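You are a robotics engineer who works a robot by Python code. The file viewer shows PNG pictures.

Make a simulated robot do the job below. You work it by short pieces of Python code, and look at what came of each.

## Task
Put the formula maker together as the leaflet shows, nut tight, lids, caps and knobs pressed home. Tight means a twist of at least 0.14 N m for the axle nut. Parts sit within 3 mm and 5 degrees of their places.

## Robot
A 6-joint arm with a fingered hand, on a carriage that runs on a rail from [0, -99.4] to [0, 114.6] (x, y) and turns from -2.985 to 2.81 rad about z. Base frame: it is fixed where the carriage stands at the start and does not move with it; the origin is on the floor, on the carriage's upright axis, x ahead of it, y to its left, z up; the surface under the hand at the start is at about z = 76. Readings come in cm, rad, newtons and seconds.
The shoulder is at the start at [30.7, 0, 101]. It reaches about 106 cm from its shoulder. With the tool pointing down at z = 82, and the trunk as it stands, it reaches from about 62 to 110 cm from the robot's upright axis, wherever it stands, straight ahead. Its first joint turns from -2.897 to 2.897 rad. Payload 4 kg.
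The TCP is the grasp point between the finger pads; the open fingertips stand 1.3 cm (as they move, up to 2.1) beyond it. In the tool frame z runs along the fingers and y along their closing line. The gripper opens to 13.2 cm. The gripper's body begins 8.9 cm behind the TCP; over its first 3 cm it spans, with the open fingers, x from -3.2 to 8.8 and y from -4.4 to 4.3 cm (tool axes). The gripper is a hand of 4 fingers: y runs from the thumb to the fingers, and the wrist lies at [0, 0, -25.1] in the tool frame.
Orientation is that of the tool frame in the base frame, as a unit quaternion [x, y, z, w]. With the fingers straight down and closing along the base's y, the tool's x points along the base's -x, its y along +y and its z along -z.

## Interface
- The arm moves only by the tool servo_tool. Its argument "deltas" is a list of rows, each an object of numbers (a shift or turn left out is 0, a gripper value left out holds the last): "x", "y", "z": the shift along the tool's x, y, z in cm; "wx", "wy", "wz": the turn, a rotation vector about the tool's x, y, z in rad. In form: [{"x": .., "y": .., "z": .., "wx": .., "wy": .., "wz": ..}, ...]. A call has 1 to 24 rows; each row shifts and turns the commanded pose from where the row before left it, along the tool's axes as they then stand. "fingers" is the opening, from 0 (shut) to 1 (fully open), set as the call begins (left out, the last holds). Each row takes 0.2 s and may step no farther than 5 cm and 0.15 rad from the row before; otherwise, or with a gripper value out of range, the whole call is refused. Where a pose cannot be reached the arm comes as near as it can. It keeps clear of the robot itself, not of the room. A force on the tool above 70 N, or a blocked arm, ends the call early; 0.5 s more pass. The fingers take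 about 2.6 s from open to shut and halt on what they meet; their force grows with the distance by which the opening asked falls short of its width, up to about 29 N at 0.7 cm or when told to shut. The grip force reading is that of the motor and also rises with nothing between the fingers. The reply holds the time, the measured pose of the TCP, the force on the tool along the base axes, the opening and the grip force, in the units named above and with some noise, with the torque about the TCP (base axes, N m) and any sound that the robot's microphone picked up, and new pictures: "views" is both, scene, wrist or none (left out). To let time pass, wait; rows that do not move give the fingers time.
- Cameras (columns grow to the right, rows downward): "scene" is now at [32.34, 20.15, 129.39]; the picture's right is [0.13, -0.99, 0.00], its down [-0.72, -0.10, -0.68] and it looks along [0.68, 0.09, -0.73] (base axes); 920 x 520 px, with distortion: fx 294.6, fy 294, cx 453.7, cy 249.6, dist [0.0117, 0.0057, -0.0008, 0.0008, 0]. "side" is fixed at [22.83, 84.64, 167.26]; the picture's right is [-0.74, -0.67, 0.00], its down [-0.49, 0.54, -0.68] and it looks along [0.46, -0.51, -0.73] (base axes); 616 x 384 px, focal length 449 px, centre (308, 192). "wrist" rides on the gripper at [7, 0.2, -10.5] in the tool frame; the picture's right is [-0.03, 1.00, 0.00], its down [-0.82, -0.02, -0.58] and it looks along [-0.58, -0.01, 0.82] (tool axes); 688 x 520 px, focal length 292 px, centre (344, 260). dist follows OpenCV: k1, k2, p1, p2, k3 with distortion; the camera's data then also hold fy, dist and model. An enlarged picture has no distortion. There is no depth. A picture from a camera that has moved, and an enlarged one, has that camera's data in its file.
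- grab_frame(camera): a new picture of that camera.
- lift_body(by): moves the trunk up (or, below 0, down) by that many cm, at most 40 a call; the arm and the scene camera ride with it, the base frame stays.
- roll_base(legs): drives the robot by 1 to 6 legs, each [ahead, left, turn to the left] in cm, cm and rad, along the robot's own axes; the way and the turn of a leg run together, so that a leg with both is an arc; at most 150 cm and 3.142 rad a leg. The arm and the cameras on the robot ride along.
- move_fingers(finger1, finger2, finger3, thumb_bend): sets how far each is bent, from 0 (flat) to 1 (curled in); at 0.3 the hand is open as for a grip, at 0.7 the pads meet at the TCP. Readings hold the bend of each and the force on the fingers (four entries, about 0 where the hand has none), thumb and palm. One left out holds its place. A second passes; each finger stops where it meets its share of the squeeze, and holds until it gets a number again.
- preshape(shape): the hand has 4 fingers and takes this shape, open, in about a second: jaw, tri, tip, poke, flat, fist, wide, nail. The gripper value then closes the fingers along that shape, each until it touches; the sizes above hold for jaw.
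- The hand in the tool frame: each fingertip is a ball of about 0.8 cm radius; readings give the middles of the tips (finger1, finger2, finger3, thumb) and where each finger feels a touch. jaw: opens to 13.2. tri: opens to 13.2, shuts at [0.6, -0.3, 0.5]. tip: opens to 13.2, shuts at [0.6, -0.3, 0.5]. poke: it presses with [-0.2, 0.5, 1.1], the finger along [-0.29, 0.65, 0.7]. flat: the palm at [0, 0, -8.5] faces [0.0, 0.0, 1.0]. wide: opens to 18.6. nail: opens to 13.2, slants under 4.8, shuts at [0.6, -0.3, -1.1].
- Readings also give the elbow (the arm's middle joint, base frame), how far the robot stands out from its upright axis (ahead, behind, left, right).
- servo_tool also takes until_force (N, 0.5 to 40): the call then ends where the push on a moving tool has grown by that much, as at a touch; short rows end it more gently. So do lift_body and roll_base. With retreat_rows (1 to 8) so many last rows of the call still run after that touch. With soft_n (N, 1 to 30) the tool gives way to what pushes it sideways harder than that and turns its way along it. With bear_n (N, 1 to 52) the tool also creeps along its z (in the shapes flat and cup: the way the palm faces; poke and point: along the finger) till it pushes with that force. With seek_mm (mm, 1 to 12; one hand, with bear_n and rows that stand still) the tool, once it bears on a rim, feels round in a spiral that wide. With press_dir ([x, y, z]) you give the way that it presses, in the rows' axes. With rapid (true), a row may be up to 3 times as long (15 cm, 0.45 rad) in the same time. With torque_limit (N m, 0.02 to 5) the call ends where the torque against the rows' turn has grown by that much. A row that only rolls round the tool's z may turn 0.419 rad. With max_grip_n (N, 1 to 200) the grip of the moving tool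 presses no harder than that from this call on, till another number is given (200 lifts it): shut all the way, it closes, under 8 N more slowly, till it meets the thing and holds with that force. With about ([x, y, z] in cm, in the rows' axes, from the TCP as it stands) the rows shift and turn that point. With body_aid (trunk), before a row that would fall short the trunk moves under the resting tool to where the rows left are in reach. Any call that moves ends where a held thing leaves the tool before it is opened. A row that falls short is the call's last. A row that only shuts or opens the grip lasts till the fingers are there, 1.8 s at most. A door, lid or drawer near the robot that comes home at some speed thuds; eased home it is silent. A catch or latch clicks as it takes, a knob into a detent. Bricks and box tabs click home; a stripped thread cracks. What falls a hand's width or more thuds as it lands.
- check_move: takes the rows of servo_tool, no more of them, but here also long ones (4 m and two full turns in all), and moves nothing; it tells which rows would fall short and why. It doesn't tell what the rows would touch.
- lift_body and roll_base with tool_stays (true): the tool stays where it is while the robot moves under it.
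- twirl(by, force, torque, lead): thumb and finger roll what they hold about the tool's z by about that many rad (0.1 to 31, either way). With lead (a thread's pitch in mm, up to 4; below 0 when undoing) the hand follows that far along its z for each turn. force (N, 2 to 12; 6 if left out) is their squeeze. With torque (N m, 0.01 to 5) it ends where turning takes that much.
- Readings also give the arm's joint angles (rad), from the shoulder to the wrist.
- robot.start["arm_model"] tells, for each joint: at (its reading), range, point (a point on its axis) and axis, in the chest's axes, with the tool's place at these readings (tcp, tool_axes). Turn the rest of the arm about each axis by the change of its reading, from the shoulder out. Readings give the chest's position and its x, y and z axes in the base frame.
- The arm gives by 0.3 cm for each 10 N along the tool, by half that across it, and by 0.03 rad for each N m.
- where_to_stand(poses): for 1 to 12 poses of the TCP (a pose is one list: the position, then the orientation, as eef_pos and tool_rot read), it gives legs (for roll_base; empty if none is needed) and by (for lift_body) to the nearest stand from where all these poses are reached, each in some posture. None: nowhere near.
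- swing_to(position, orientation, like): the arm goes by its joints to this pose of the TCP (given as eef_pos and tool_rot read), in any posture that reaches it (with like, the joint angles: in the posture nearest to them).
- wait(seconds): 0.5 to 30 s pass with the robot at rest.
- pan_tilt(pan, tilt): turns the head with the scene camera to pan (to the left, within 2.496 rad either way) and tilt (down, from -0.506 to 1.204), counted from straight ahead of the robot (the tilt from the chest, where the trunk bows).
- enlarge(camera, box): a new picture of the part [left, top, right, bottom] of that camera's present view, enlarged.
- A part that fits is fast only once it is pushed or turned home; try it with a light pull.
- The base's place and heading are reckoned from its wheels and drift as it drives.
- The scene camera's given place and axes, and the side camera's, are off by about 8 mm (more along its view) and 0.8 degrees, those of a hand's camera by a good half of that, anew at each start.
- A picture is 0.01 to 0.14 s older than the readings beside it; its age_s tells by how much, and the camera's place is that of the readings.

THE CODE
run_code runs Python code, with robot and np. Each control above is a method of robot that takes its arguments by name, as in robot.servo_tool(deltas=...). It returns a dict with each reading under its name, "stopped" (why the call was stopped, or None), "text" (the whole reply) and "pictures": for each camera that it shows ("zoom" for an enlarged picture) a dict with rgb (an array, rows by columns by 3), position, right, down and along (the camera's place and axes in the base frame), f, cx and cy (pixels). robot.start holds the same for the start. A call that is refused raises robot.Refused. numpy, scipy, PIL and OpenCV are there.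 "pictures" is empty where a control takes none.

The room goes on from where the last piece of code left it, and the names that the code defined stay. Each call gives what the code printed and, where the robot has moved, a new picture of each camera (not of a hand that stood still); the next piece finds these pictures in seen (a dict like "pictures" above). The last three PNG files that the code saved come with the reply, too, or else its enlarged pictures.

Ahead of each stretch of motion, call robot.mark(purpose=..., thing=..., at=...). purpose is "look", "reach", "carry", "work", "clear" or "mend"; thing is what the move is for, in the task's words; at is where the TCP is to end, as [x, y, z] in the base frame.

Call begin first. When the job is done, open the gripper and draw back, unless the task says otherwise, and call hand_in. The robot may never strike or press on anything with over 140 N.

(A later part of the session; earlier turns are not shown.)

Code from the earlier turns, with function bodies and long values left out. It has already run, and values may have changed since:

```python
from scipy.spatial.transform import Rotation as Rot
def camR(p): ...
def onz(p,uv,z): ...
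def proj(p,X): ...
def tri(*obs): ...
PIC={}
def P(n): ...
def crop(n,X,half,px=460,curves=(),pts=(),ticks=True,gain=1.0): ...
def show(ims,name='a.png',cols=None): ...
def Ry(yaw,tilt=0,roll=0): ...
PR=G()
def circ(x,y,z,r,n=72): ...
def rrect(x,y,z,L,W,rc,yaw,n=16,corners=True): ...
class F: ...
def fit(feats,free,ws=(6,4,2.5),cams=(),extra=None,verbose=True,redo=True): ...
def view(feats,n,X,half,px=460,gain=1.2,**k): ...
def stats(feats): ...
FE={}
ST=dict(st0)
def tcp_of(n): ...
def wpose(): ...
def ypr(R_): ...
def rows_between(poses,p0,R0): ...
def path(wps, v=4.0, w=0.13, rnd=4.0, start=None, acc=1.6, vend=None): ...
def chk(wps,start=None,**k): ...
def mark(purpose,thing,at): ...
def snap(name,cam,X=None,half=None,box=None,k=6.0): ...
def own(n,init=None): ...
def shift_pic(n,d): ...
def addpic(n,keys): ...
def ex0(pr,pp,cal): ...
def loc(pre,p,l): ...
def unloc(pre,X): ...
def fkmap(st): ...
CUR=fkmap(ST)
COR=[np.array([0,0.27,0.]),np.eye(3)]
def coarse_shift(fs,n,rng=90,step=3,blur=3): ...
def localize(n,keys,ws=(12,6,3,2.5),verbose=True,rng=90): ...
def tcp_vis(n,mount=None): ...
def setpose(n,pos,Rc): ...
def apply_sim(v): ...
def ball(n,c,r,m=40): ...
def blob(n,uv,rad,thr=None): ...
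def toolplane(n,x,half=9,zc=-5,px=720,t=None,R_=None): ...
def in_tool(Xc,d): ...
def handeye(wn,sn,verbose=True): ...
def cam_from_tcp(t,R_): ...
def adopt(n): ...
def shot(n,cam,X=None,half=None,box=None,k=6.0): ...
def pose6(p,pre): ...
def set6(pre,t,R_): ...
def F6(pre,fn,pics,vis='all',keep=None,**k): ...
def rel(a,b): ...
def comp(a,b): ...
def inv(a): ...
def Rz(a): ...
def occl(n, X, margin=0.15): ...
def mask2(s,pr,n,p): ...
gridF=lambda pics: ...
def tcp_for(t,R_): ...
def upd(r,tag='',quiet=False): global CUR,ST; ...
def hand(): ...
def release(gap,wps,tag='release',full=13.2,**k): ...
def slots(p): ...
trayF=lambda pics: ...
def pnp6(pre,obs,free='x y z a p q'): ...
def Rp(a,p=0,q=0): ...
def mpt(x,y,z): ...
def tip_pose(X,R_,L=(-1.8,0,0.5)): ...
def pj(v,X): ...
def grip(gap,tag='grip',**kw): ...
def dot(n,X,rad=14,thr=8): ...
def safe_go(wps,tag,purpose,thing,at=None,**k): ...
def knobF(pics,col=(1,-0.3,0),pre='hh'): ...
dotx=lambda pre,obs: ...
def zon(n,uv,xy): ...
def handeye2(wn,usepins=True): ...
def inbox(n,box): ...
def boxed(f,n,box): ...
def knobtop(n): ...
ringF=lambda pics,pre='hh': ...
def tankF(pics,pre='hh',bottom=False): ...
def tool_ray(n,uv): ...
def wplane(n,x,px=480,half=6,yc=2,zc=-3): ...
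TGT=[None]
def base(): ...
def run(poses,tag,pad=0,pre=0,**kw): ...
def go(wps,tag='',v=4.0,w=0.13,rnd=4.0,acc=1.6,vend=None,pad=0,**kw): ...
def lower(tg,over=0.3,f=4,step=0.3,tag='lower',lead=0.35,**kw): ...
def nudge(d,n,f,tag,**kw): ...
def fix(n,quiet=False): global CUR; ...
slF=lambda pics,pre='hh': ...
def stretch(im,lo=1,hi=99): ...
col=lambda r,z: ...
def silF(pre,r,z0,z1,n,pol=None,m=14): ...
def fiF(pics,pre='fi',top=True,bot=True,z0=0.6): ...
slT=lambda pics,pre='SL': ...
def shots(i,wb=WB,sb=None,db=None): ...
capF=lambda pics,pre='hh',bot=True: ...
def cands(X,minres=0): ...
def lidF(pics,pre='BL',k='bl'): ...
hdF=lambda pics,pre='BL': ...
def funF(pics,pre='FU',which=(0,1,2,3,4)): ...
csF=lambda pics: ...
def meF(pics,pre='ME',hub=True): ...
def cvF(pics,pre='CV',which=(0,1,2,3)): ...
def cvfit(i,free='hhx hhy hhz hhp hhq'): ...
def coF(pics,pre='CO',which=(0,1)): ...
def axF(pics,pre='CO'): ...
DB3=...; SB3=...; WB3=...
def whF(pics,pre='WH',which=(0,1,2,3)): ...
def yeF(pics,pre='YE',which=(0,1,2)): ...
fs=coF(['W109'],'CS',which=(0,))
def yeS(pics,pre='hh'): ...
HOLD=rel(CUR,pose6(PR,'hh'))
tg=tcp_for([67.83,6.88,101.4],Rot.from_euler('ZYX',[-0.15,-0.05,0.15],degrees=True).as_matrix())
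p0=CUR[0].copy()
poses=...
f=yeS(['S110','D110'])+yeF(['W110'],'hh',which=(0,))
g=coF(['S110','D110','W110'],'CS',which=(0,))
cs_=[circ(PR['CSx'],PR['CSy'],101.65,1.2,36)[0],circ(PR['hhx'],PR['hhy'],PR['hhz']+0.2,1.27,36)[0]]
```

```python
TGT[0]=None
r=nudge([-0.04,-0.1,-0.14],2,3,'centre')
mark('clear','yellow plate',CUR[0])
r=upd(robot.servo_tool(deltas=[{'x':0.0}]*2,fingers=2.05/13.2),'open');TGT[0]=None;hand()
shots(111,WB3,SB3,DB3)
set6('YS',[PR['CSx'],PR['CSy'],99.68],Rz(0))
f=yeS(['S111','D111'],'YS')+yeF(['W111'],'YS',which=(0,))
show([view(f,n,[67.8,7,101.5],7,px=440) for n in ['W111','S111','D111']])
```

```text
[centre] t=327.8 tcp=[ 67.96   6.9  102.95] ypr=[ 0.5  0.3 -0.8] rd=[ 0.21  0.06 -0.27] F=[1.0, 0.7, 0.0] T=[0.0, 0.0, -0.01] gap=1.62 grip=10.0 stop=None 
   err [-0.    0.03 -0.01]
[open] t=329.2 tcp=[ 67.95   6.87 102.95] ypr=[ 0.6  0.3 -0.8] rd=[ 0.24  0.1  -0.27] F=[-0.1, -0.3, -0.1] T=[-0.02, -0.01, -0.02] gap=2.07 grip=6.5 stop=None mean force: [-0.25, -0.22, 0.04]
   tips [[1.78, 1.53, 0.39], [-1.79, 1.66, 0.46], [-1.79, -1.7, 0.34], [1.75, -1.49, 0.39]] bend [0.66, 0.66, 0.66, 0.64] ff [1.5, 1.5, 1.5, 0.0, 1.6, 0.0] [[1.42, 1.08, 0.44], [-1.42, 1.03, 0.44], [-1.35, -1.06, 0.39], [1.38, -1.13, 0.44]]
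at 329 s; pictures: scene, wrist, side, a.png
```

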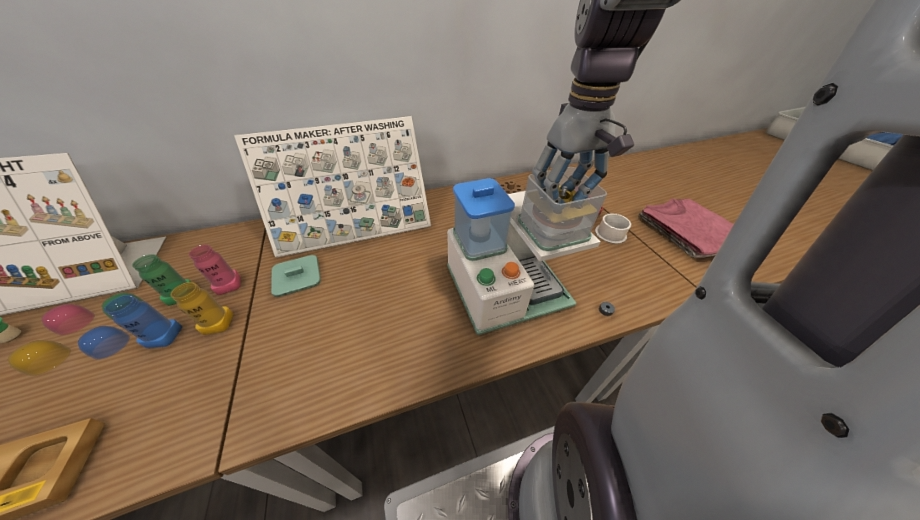

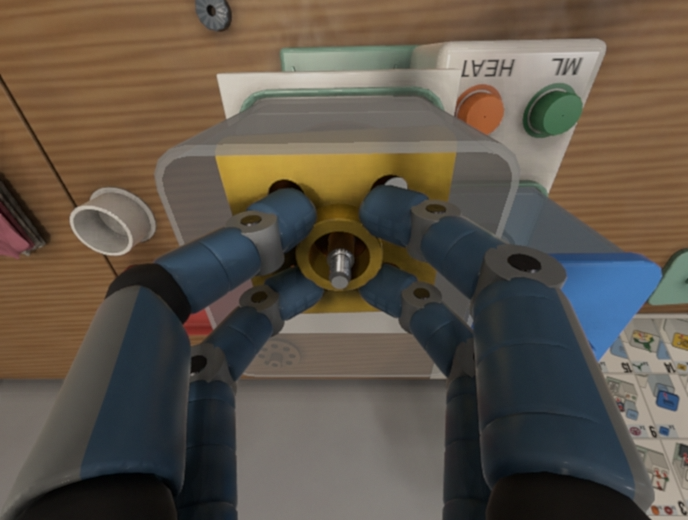

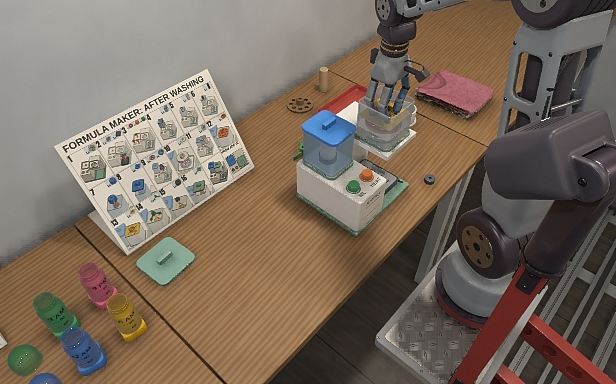

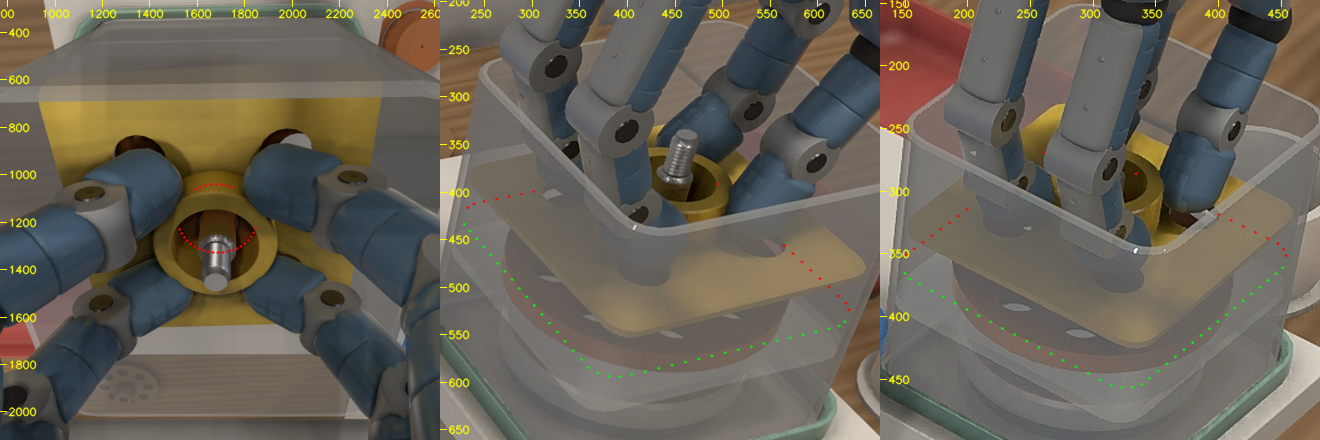

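```python
r=upd(robot.servo_tool(deltas=[{'x':0.0}]*2,fingers=2.5/13.2),'open');TGT[0]=None;hand()
shots(112,WB3,SB3,DB3)
f=yeS(['S112','D112'],'YS')+yeF(['W112'],'YS',which=(0,))
show([view(f,n,[67.8,7,101.5],7,px=440) for n in ['W112','S112','D112']])
X=np.array([92,11,78]);c=[n for n in cands(X) if n!='L2'];print(c)
```

```text
[open] t=330.2 tcp=[ 67.95   6.86 102.95] ypr=[ 0.6  0.3 -0.8] rd=[ 0.23  0.09 -0.26] F=[-0.3, -0.4, -0.9] T=[0.02, -0.02, -0.01] gap=2.37 grip=0.0 stop=None mean force: [-0.23, -0.21, -0.38]
   tips [[1.81, 1.69, 0.39], [-1.74, 1.74, 0.39], [-1.85, -1.69, 0.43], [1.84, -1.83, 0.42]] bend [0.65, 0.65, 0.65, 0.63] ff [0.0, 1.1, 1.0, 0.0, 0.0, 0.0] [None, [-1.84, 4.72, -2.11], [-1.76, -4.72, -2.01], None]
['S0', 'D0', 'W0', 'S1', 'W1', 'S2', 'S7', 'W16', 'W17', 'W22', 'S22', 'W23', 'W24', 'W25', 'S28', 'W37', 'S37', 'S38', 'S40', 'W40', 'D40', 'W41', 'S42', 'S43', 'W47', 'S47', 'D47', 'S48', 'D48', 'W49', 'S49', 'D49', 'W53', 'S53', 'D53', 'W54', 'S54', 'D54', 'W55', 'S55', 'D55', 'W56', 'S56', 'D56', 'S57', 'D57', 'W59', 'S59', 'D59', 'W60', 'S60', 'D60', 'W61', 'S61', 'D61', 'S62', 'D62', 'W64', 'S64', 'D64', 'W65', 'S65', 'D65', 'W66', 'S66', 'D66', 'W67', 'S67', 'D67', 'W68', 'S68', 'D68', 'S69', 'W70', 'S70', 'D70', 'W73', 'S73', 'D73', 'W74', 'S74', 'D74', 'W75', 'S75', 'D75', 'S79b', 'W80', 'S80', 'W81', 'S81', 'W82', 'S82', 'W83', 'S83', 'S84', 'W87', 'S87', 'W88', 'S88', 'W89', 'S89', 'S90', 'W93', 'S93', 'W94', 'S94', 'W98', 'W99', 'W103', 'W104', 'W105', 'W109', 'W110', 'W111', 'W112']
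at 330 s; pictures: scene, wrist, side, a.png
```

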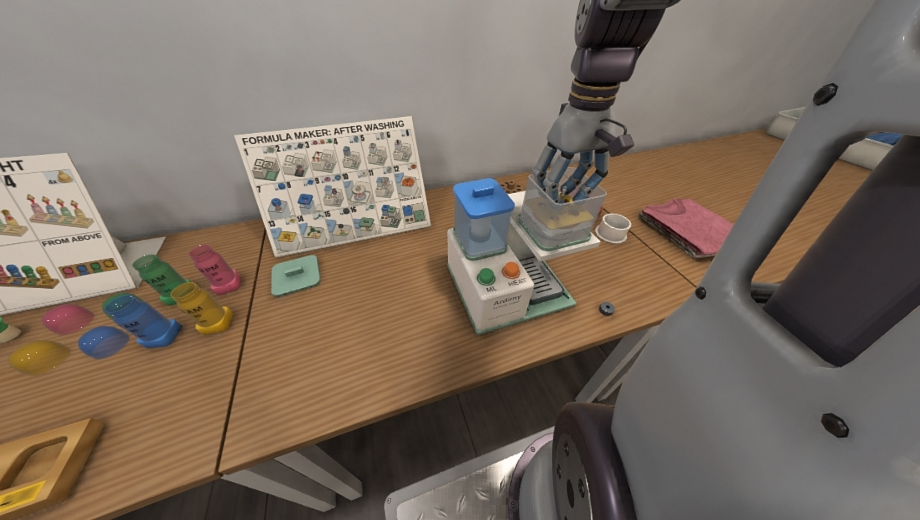

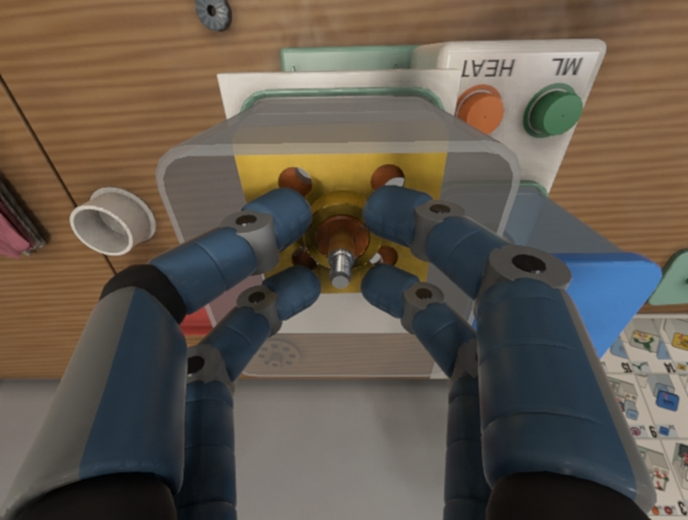

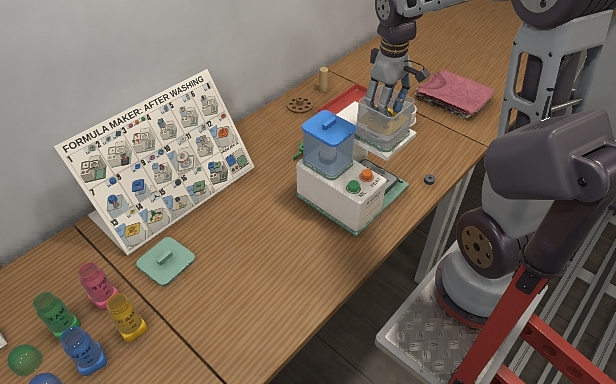

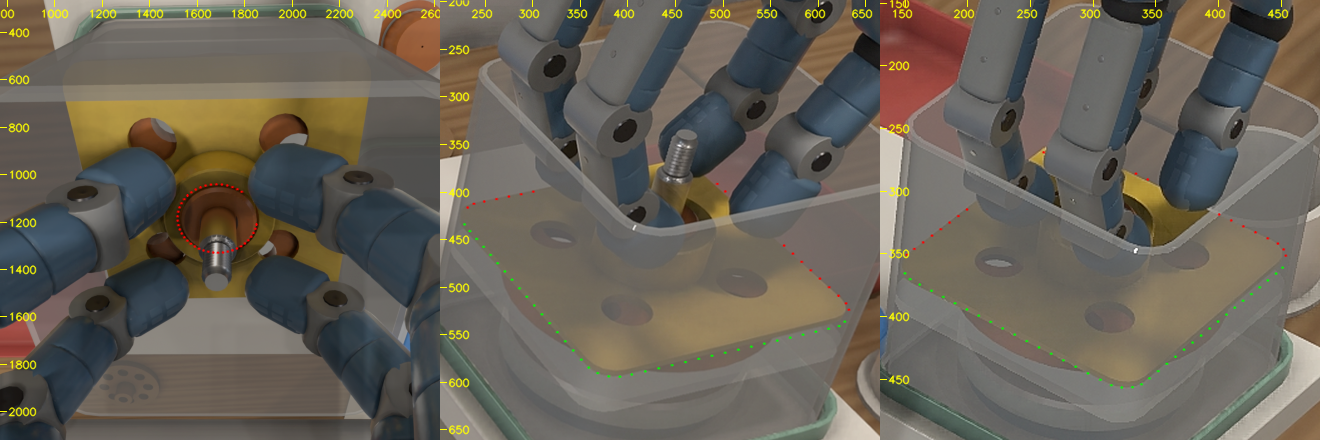

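```python
PR['YSz']=99.8
f=yeS(['S112','D112'],'YS')+yeF(['W112'],'YS',which=(0,))+yeS(['W112'],'YS')[:1]
fit(f,'YSx YSy YSz YSa YSp YSq',ws=(8,4,2.5));stats(f)
w_=whF(['S112','D112'],'WS',which=(2,));fit(w_,'WSz',ws=(4,2.5));stats(w_)
show([stretch(view(f+w_,n,[64.5,10,99.6],4,px=440)) for n in ['S112','D112']]+[stretch(view(f,'W112',[67.8,6.9,101.5],2.5,px=440))]+[crop(n,[92,11,78],6.5,px=440,gain=1.4) for n in ['D0','W1','W40','W53','W59','W60']],cols=3)
```

```text
YSx=67.88(0.01) YSy=6.97(0.01) YSz=99.68(0.01) YSa=1.42(0.20) YSp=-0.42(0.18) YSq=0.24(0.17)
0 S112:16/0.5 D112:18/0.3 | 1 S112:19/0.8 D112:25/1.4 | 2 W112:26/0.3 | 3 W112:10/1.6 | 
WSz=98.90(0.02)
0 S112:20/1.4 D112:25/1.2 |
at 330 s; pictures: a.png
```

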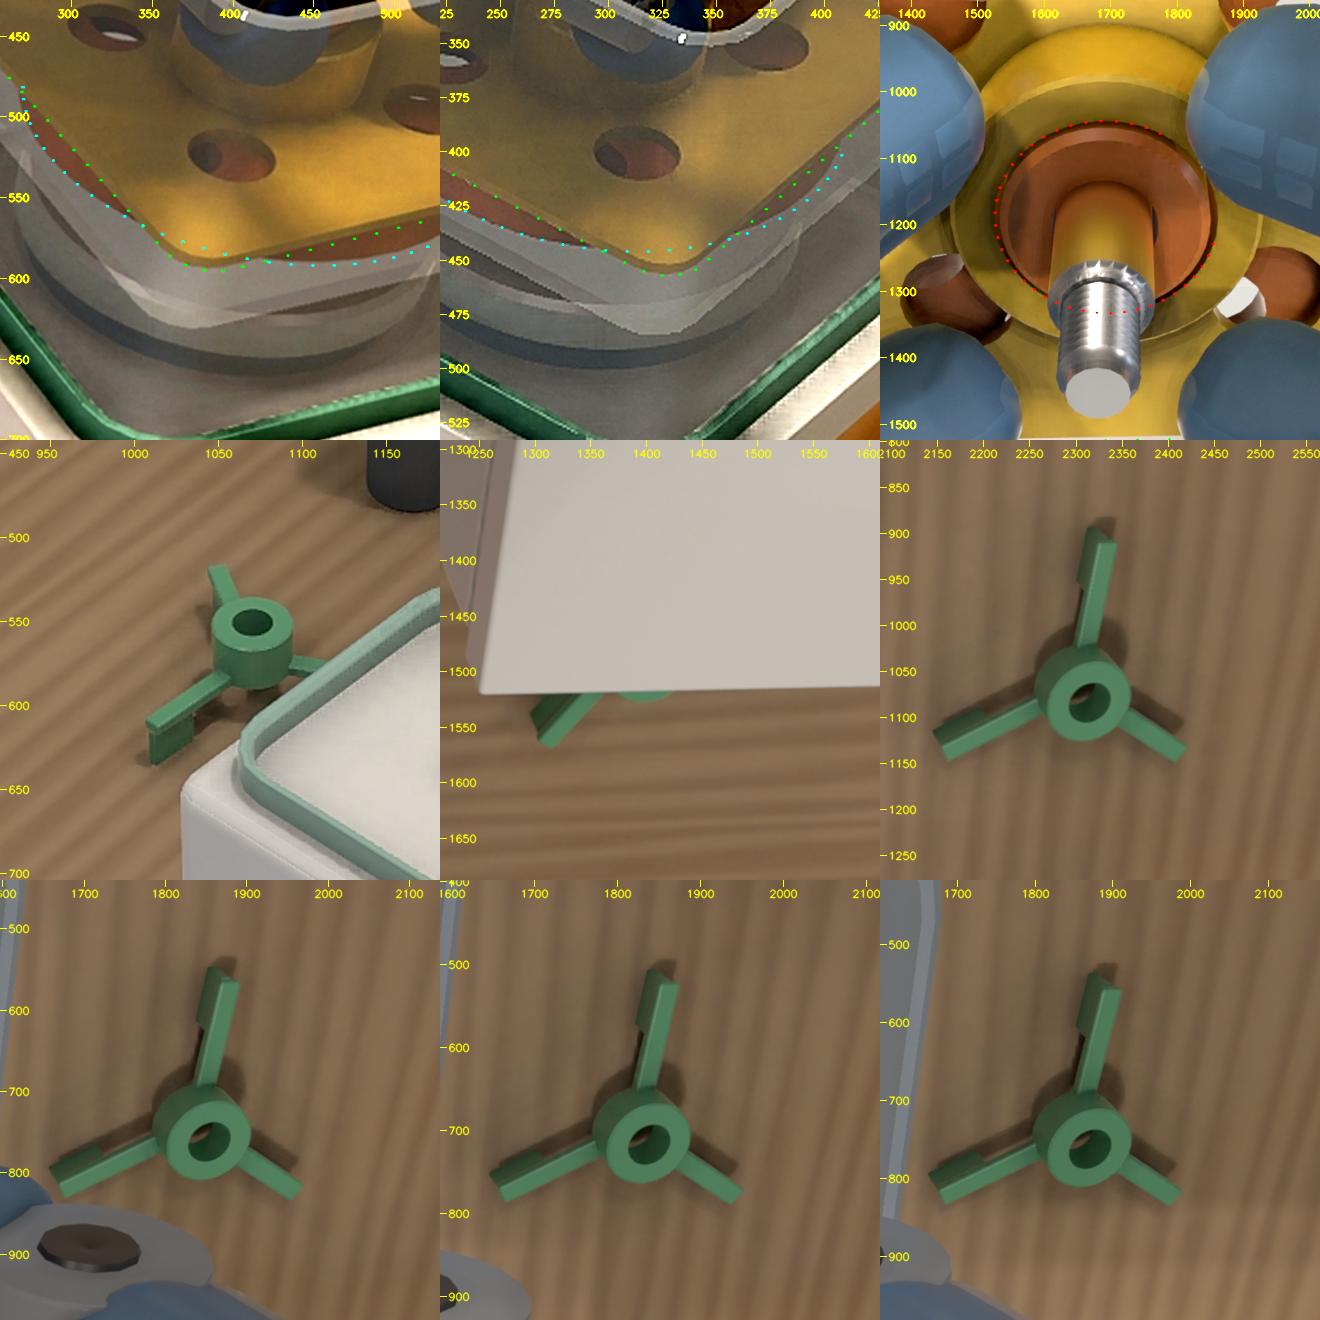

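```python
def uvc(n,X,half,px,xy):
    p=P(n);uv=proj(p,np.array(X,float));h=half*p['f']/((np.array(X,float)-p['position'])@camR(p)[:,2]);return uv+(np.array(xy)-px/2)*2*h/px
X0=[92,11,78]
obs=[(P(n),uvc(n,X0,6.5,440,xy)) for n,xy in [('D0',(252,183)),('W40',(210,262)),('W53',(209,260)),('W60',(210,266))]]
t,e=tri(*obs);print(t,e)
tips_=[tri((P('D0'),uvc('D0',X0,6.5,440,(151,281))),(P('W40'),uvc('W40',X0,6.5,440,(228,104))))]
print(tips_)
set6('ST',[t[0],t[1],76.49],np.eye(3));PR.update(sH=float(t[2]-76.49),sr=1.2,sri=0.6,sB=1.3)
def stF(pics,pre='ST',which=(0,1)):
    o=[F6(pre,lambda p:circ(0,0,p.sH,p.sri,36),pics,pol=(0.3,1,0.3)),F6(pre,lambda p:circ(0,0,p.sH-0.04,p.sr,36),pics,'far',pol=(1,-1,-0.3)),F6(pre,lambda p:circ(0,0,p.sB,p.sr,36),pics,'near',pol=(1,-1,-0.3))]
    return [o[i] for i in which]
f=stF(['D0','W40','W53','W59','W60'])+stF(['D0'],which=(2,));fit(f,'STx STy sH sr sri sB',ws=(8,4,2.5));stats(f)
za=76.49+PR['sB']+0.4
arms=[onz(P('W40'),uvc('W40',X0,6.5,440,xy),za) for xy in [(228,104),(66,314),(303,315)]]
for a in arms: d=a[:2]-[PR['STx'],PR['STy']];print(np.round(a,2),round(np.hypot(*d),2),round(np.degrees(np.arctan2(d[1],d[0])),1))
show([view(f,n,[92,11.3,78.5],4.5,px=440,gain=1.4) for n in ['D0','W40','W60']])
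```

```text
[91.458 10.189 79.241] [0.01, 0.03, 0.08, 0.08]
[(array([91.609, 14.374, 78.09 ]), [0.0, 0.0])]
STx=91.43(0.02) STy=10.21(0.02) sH=2.80(0.05) sr=1.18(0.01) sri=0.60(0.01) sB=1.24(0.05)
0 D0:36/0.1 W40:36/0.3 W53:36/1.2 W59:36/1.9 W60:8/1.4 | 1 D0:15/0.1 W40:15/0.3 W53:16/0.9 W59:13/1.6 W60:5/1.9 | 2 D0:13/0.1 | 
[91.59 14.39 78.13] 4.18 87.8
[87.76  8.28 78.13] 4.15 -152.3
[95.01  8.   78.13] 4.2 -31.7
at 330 s; pictures: a.png
```

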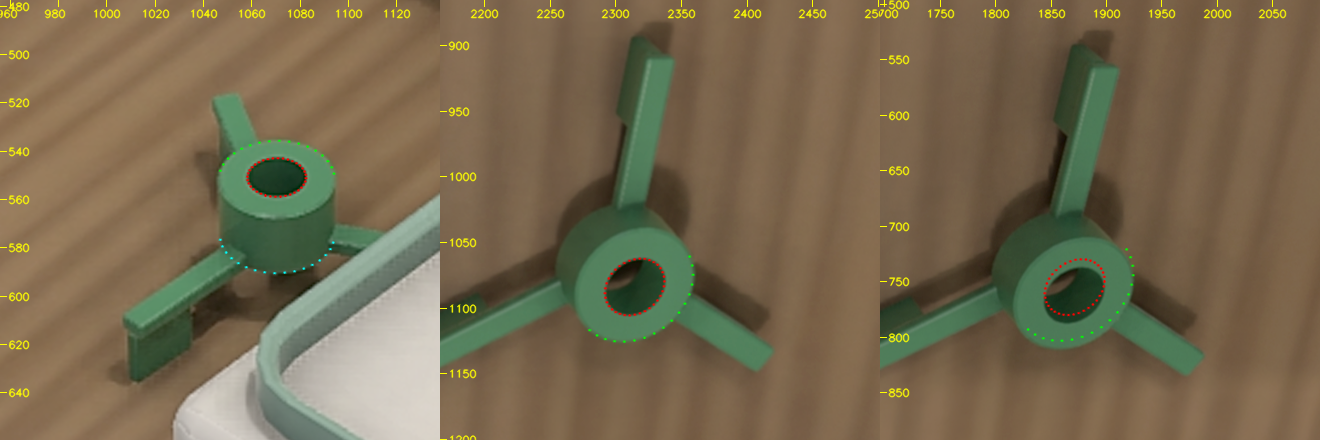

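```python
Rs=Ry(-32,12);st=np.array([PR['STx'],PR['STy']]);pzs=76.49+PR['sH']-0.47
tp=tip_pose([st[0],st[1],pzs],Rs);print(tp[0]);p0=CUR[0].copy()
wps=[([p0[0],p0[1],109.5],Ry(0)),([tp[0][0]+0.5,tp[0][1],107],Ry(-28,10)),(tp[0]+[0,0,14],Rs),(tp[0]+[0,0,4.2],Rs)]
r=safe_go(wps,'to stirrer','reach','green stirrer',at=tp[0],rnd=[2.5,7,5])
if r:
    shots(113,[150,100,540,440],SB3,DB3)
    FE['ST']=stF([],which=(0,1,2));fw=localize('W113',['ST'],ws=(10,5,3),rng=40);fix('W113')
    f=yeS(['S113','D113'],'YS')+yeF(['S113','D113'],'YS',which=(0,))
    show([view(fw,'W113',[st[0],st[1],78.5],5.5,px=440)]+[view(f,n,[67.8,7,101.5],7,px=440) for n in ['S113','D113']])
```

```text
[90.029 11.085 79.682]
rows 16 margin 0.52
[to stirrer] t=333.8 tcp=[89.95 11.11 83.89] ypr=[-31.6  12.2   0. ] rd=[ 0.14 -0.05 -0.22] F=[-0.1, -0.3, 0.9] T=[-0.02, 0.0, 0.0] gap=2.49 grip=0.0 stop=None 
   err [-0.08  0.02  0.01]
coarse 1.6814995786936544 -4 -4

W113 [ 0.023  0.04   0.174 -0.     0.    -0.   ] [0.025 0.025 0.049 0.002 0.002 0.002]
0 W113:36/0.3 | 1 W113:17/0.3 | 2 W113:8/0.2 | 
fix W113 tcp [90.05 11.07 83.75] [-31.6  12.2   0. ] cor [ 0.07 -0.13  0.14] [ 1.3 -0.5  0.1]
at 334 s; pictures: scene, wrist, side, a.png
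```

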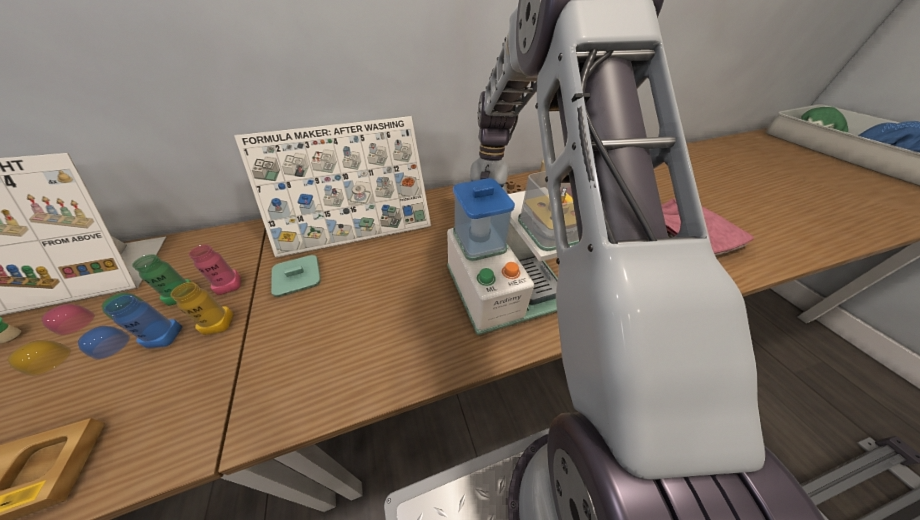

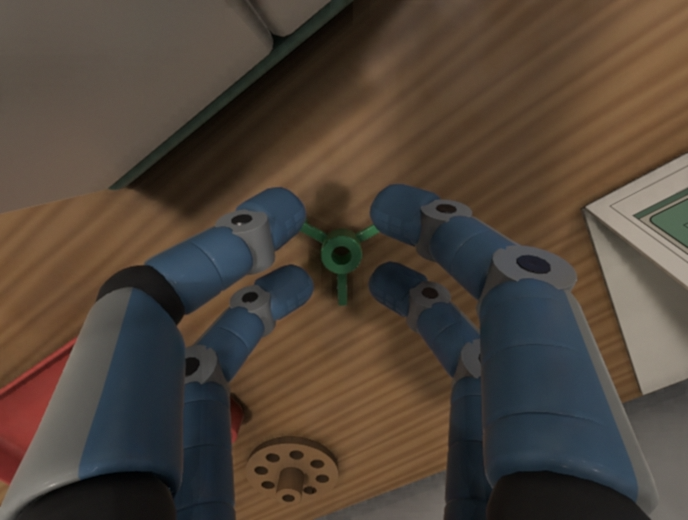

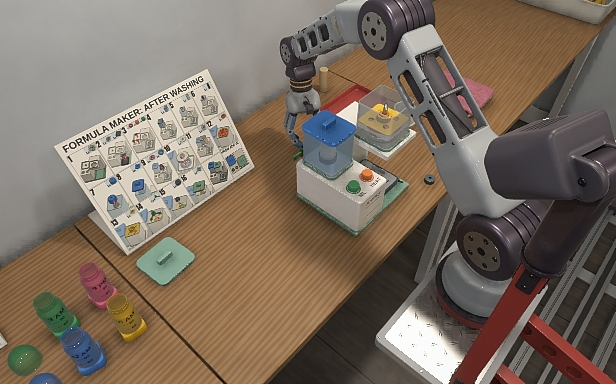

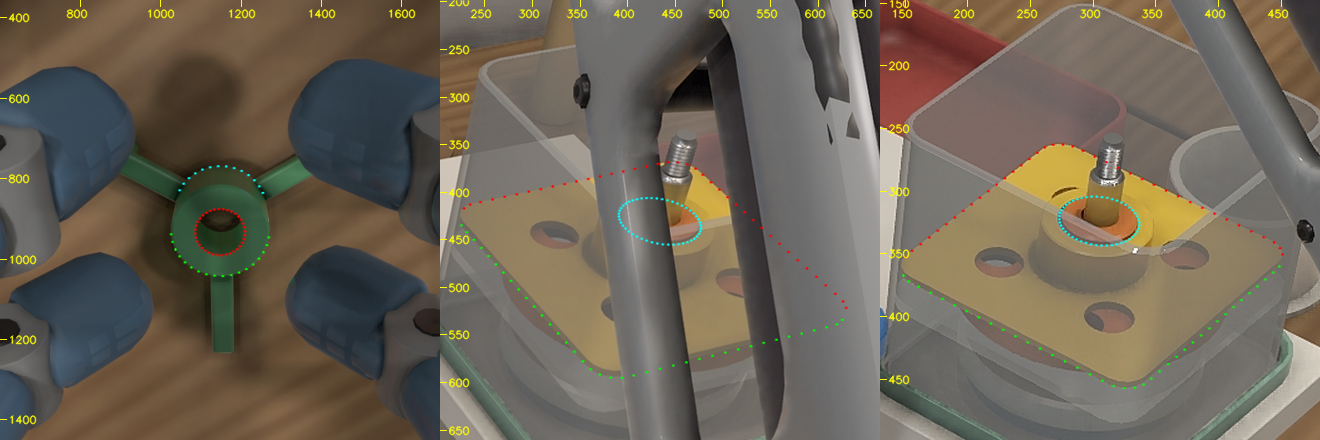

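```python
COR[0]=COR[0]+np.array([-0.04,0.025,0.1]);a,b=fkmap(ST);CUR=(a+COR[0],COR[1]@b);TGT[0]=None
r=go([(tp[0]+[0,0,1.8],Rs),tp],'down',v=1.5,acc=0.8,vend=0.4,rnd=1,fingers=3.5/13.2)
shots(114,[150,100,540,440])
fw=localize('W114',['ST'],ws=(12,6,3),rng=30);fix('W114');hand()
hubt=rel(CUR,(np.array([st[0],st[1],pzs]),np.eye(3)))[0];print('hub point in tool',np.round(hubt,2))
show([view(fw,'W114',[st[0],st[1],78.5],5,px=660)])
```

```text
[down] t=335.1 tcp=[90.04 11.14 79.65] ypr=[-32.1  12.1   0. ] rd=[ 0.15  0.05 -0.19] F=[0.1, -0.7, 0.6] T=[-0.02, 0.02, 0.0] gap=3.45 grip=0.1 stop=None 
   err [ 0.01  0.05 -0.03]
coarse 1.8590384866629455 -3 0

W114 [ 0.032 -0.003  0.051  0.     0.    -0.   ] [0.02  0.02  0.031 0.001 0.002 0.002]
0 W114:36/0.4 | 1 W114:18/0.6 | 2 W114:9/0.3 | 
fix W114 tcp [90.07 11.15 79.6 ] [-32.1  12.2   0. ] cor [ 0.07 -0.09  0.19] [ 1.4 -0.4  0.1]
   tips [[1.77, 2.43, 0.49], [-1.86, 2.48, 0.56], [-1.77, -2.46, 0.51], [1.82, -2.53, 0.51]] bend [0.6, 0.59, 0.6, 0.6] ff [0.0, 0.1, 0.0, 0.1, 0.1, 0.1] 
hub point in tool [-1.78 -0.08  0.42]
at 335 s; pictures: scene, wrist, side, a.png
```

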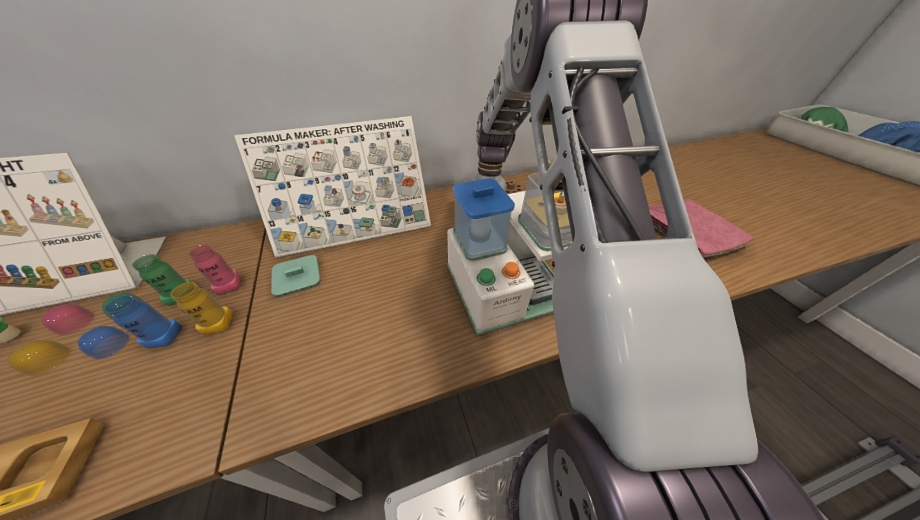

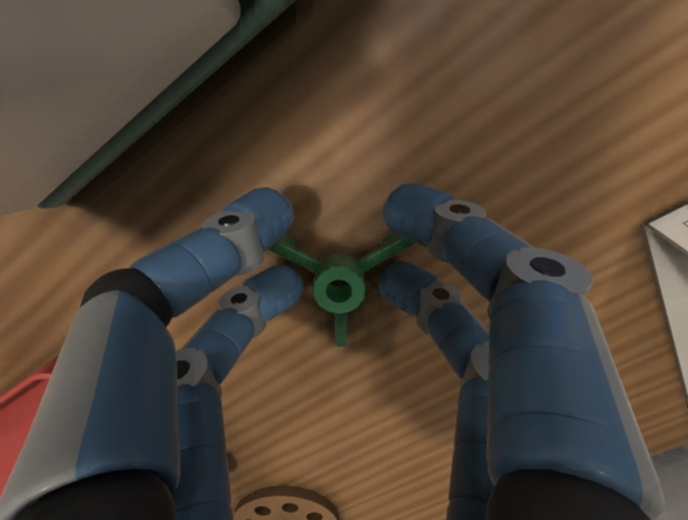

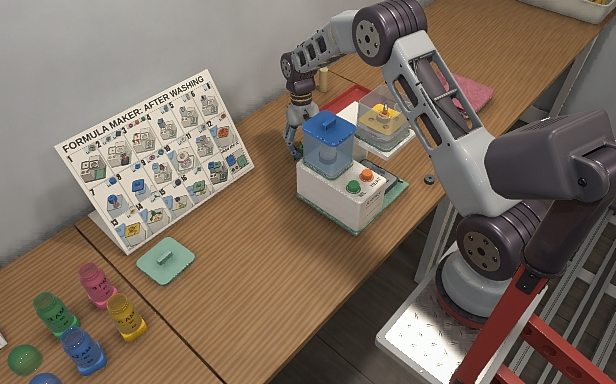

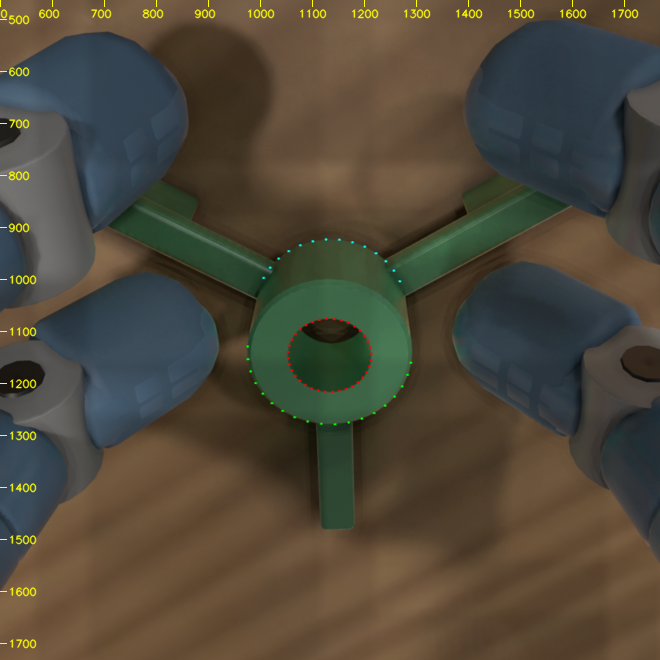

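```python
TGT[0]=None
r=upd(robot.servo_tool(deltas=[{'y':-0.06,'z':-0.05}]+[{'x':0.0}]*6,fingers=0.7/13.2,max_grip_n=10),'grip');hand()
shots(115,[150,100,540,440])
set6('hh',*pose6(PR,'ST'));f=stF(['W115'],'hh',which=(0,1,2));fit(f,'hhx hhy',ws=(16,8,3));stats(f)
HOLD=rel(CUR,pose6(PR,'hh'));print(np.round(HOLD[0],2))
ff=ST['finger forces'];ims=[view(f,'W115',[st[0],st[1],78.5],5,px=440)]
if ff[1]>4.5 and ff[2]>4.5:
    AX=np.array([67.84,6.9])
    tg=tcp_for([AX[0],AX[1],104.3],Rz(-58));print(tg[0],ypr(tg[1]));p0=CUR[0].copy()
    wps=[(p0+[0.5,0,14],Rs),([89.5,9.5,111],Ry(-50,12)),([tg[0][0],tg[0][1],111],tg[1]),tg]
    r=safe_go(wps,'carry','carry','green stirrer',at=tg[0]-[0,0,3.4],rnd=[5,6,2.2])
    if r:
        hand();shots(116,WB3,SB3,DB3)
        set6('hh',*comp(CUR,HOLD));print(np.round(pose6(PR,'hh')[0],2))
        f=stF(['W116','S116','D116'],'hh',which=(0,1,2))+coF(['W116','S116','D116'],'CS',which=(0,))
        ims+=[view(f,n,[67.8,7,105],8,px=440) for n in ['W116','S116','D116']]
show(ims,cols=2)
```

```text
[grip] t=341.5 tcp=[90.1  11.15 79.6 ] ypr=[-32.   12.1   0.1] rd=[-0.05 -0.06 -0.12] F=[0.0, 0.5, 0.1] T=[0.01, -0.01, -0.03] gap=1.40 grip=9.6 stop=None mean force: [-0.17, -0.11, -0.12]
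   tips [[1.83, 0.52, 0.09], [-1.78, 1.55, 0.49], [-1.78, -1.79, 0.5], [1.83, -0.71, 0.24]] bend [0.72, 0.65, 0.64, 0.68] ff [0.1, 9.3, 9.0, 0.0, 0.0, 0.0] [None, [-2.03, 1.12, 0.43], [-1.98, -1.28, 0.48], None]
hhx=91.53(0.00) hhy=10.13(0.00)
0 W115:36/0.7 | 1 W115:14/0.5 | 2 W115:9/0.6 | 
[-2.37 -0.11  2.67]
[ 67.94    8.659 107.409] [-89.97   12.1     0.083]
rows 17 margin 0.44
[carry] t=352.7 tcp=[ 67.76   8.88 107.38] ypr=[-90.3  11.9   0.3] rd=[ 0.07  0.04 -0.16] F=[0.4, 0.8, 0.7] T=[0.0, -0.04, 0.04] gap=1.39 grip=9.9 stop=None 
   err [-0.18  0.22 -0.03]
   tips [[1.83, 0.52, 0.09], [-1.78, 1.55, 0.49], [-1.78, -1.79, 0.5], [1.83, -0.71, 0.24]] bend [0.72, 0.65, 0.64, 0.68] ff [0.0, 9.2, 8.9, 0.1, 0.0, 0.1] [None, [-2.1, 1.18, 0.5], [-2.02, -1.23, 0.51], None]
[ 67.66   7.11 104.28]
at 365 s; pictures: scene, wrist, side, a.png
```

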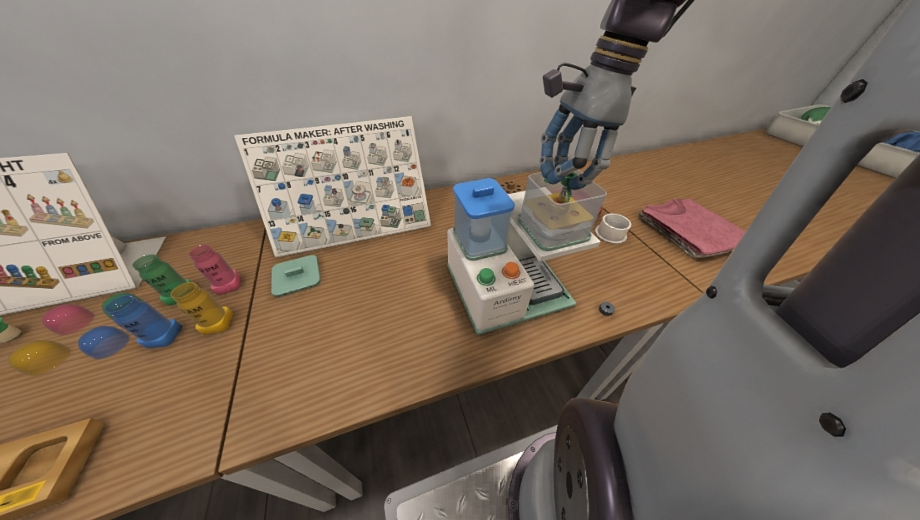

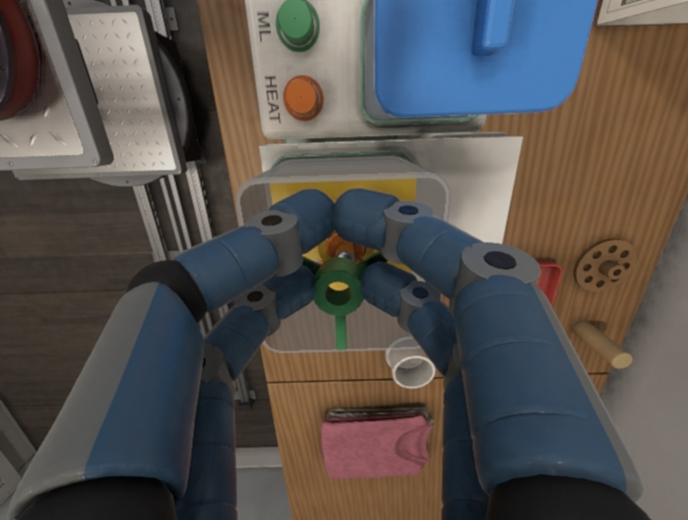

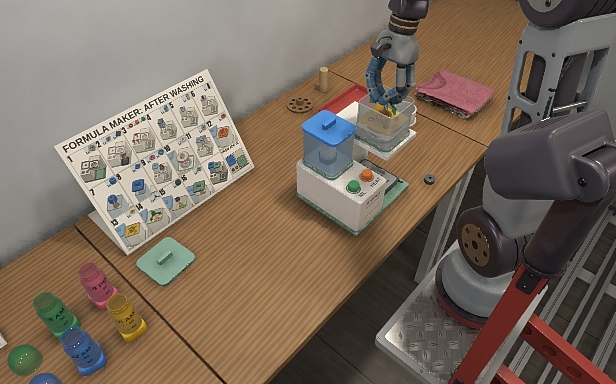

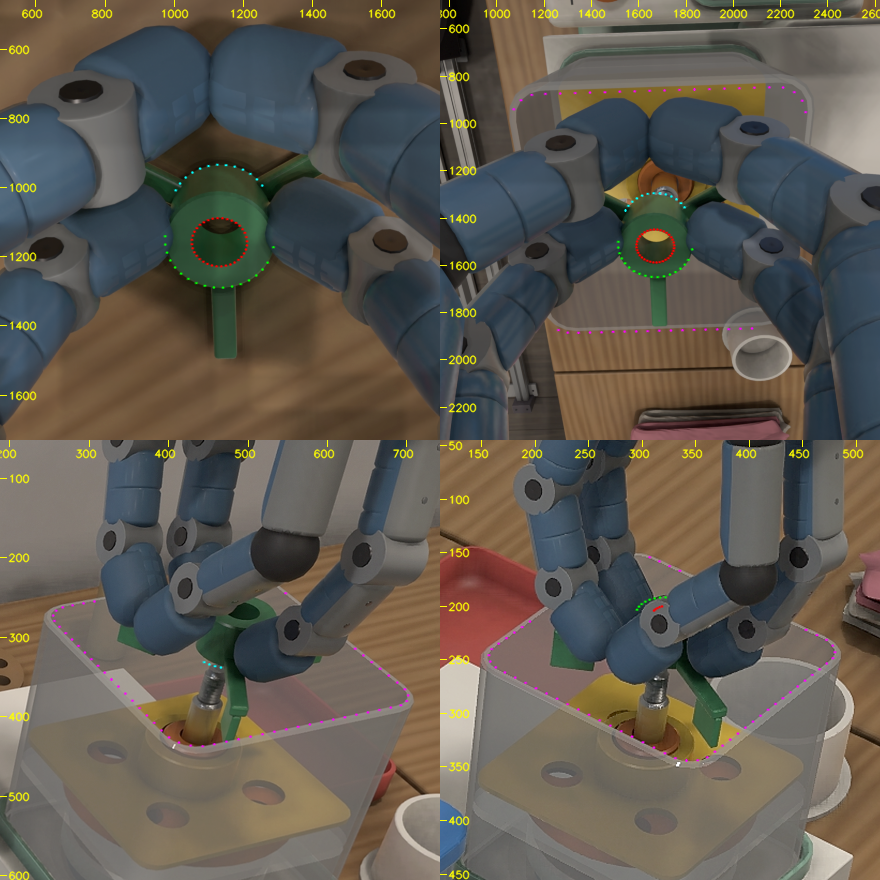

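```python
fs=coF(['W116'],'CS',which=(0,));fs[0].keep=lambda X:(X[:,1]>9)|((X[:,1]<2.6)&(np.abs(X[:,0]-67.8)<3.3)&(np.abs(X[:,0]-67.7)>0.7))
fit(fs,[],ws=(20,8,3),cams=('W116',));stats(fs);fix('W116')
set6('hh',*comp(CUR,HOLD));print(np.round(pose6(PR,'hh')[0],2))
PIC['S116']['occ']=False
f=stF(['W116'],'hh',which=(0,1,2))+stF(['S116'],'hh',which=(0,))
f[3].keep=lambda X:X[:,0]*np.cos(np.radians(-60+58))+X[:,1]*np.sin(np.radians(-60+58))>-0.1
fit(f[:3],'hhx hhy hhp hhq',ws=(12,6,3));stats(f[:3])
tipc=[circ(PR['CSx'],PR['CSy'],PR['CSz']+PR['axT'],0.3,12)[0],circ(PR['CSx'],PR['CSy'],PR['CSz']+PR['axS'],0.55,16)[0]]
def hc(z,r,n=24):
    t,R_=pose6(PR,'hh');return circ(0,0,z,r,n)[0]@R_.T+t
hub=[hc(PR['sH'],0.6),hc(PR['sH'],1.18),hc(PR['sB'],1.18)]
show([view(f[:3]+fs,'W116',[67.8,7,105],7,px=440),crop('S116',[67.8,7,105.6],3,px=440,gain=1.4,curves=hub+tipc),crop('D116',[67.8,7,105.6],3,px=440,gain=1.4,curves=hub+tipc),
      crop('W116',[67.8,7,105.6],2.5,px=440,gain=1.4,curves=hub+tipc),crop('S116',[67.8,7,105.6],3,px=440,gain=1.4),crop('D116',[67.8,7,105.6],3,px=440,gain=1.4)],cols=3)
```

```text
W116 [-0.112  0.16  -0.153 -0.001 -0.     0.002] [0.025 0.023 0.015 0.001 0.002 0.001]
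0 W116:32/0.6 | 
fix W116 tcp [ 67.64   8.79 107.59] [-90.4  11.8   0.3] cor [-0.05 -0.18  0.39] [ 0.8 -0.7 -1.4]
[ 67.54   7.02 104.48]
hhx=67.59(0.03) hhy=7.01(0.03) hhp=-0.29(0.64) hhq=1.91(0.86)
0 W116:27/0.2 | 1 W116:11/1.3 | 2 W116:6/0.6 |
at 365 s; pictures: a.png
```

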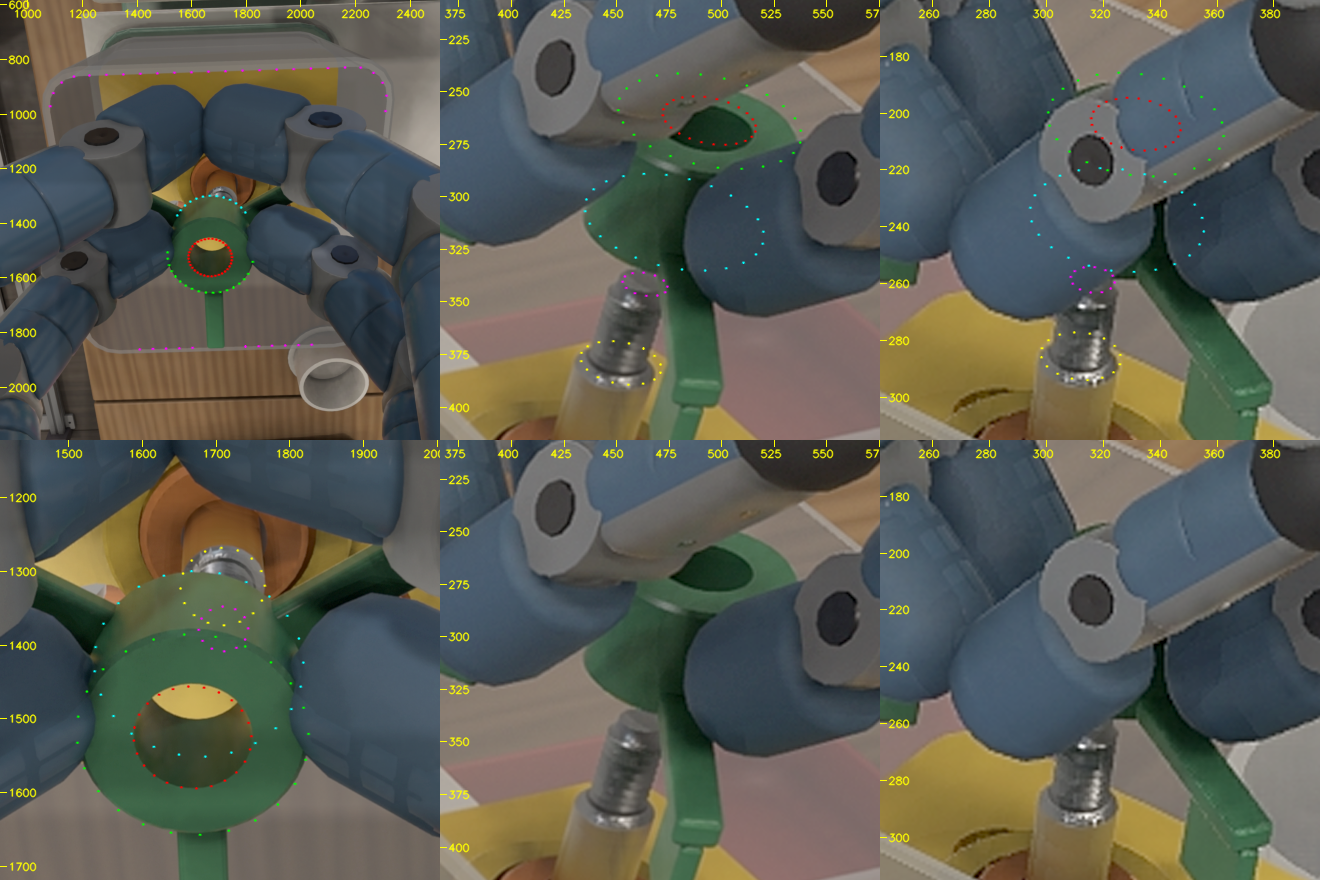

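```python
HOLD=rel(CUR,pose6(PR,'hh'))
TGT[0]=None;p0,R0=CUR[0].copy(),CUR[1]
poses=[(p0+[0.25,-0.06,dz],R0) for dz in [-0.15,-0.4,-0.75,-1.1,-1.45,-1.85,-2.25,-2.55,-2.85,-3.2,-3.55]]
r=run(poses,'in',until_force=3);hand()
shots(117,WB3,SB3,DB3)
set6('hh',*comp(CUR,HOLD));print(np.round(pose6(PR,'hh')[0],2))
show([crop(n,[67.8,7,103],6,px=440,gain=1.3) for n in ['W117','S117','D117']])
```

```text
[in] t=369.8 tcp=[ 68.04   8.78 104.1 ] ypr=[-90.3  11.8   0.4] rd=[ 0.06  0.07 -0.37] F=[-0.3, -0.2, 0.1] T=[-0.02, 0.01, 0.05] gap=1.39 grip=10.0 stop=None 
   err [0.15 0.05 0.07]
   tips [[1.83, 0.52, 0.09], [-1.78, 1.55, 0.49], [-1.78, -1.79, 0.5], [1.83, -0.71, 0.24]] bend [0.72, 0.65, 0.64, 0.68] ff [0.0, 9.3, 8.9, 0.0, 0.0, 0.0] [None, [-2.02, 1.08, 0.46], [-2.01, -1.28, 0.5], None]
[ 68.     6.99 101.  ]
at 382 s; pictures: scene, wrist, side, a.png
```

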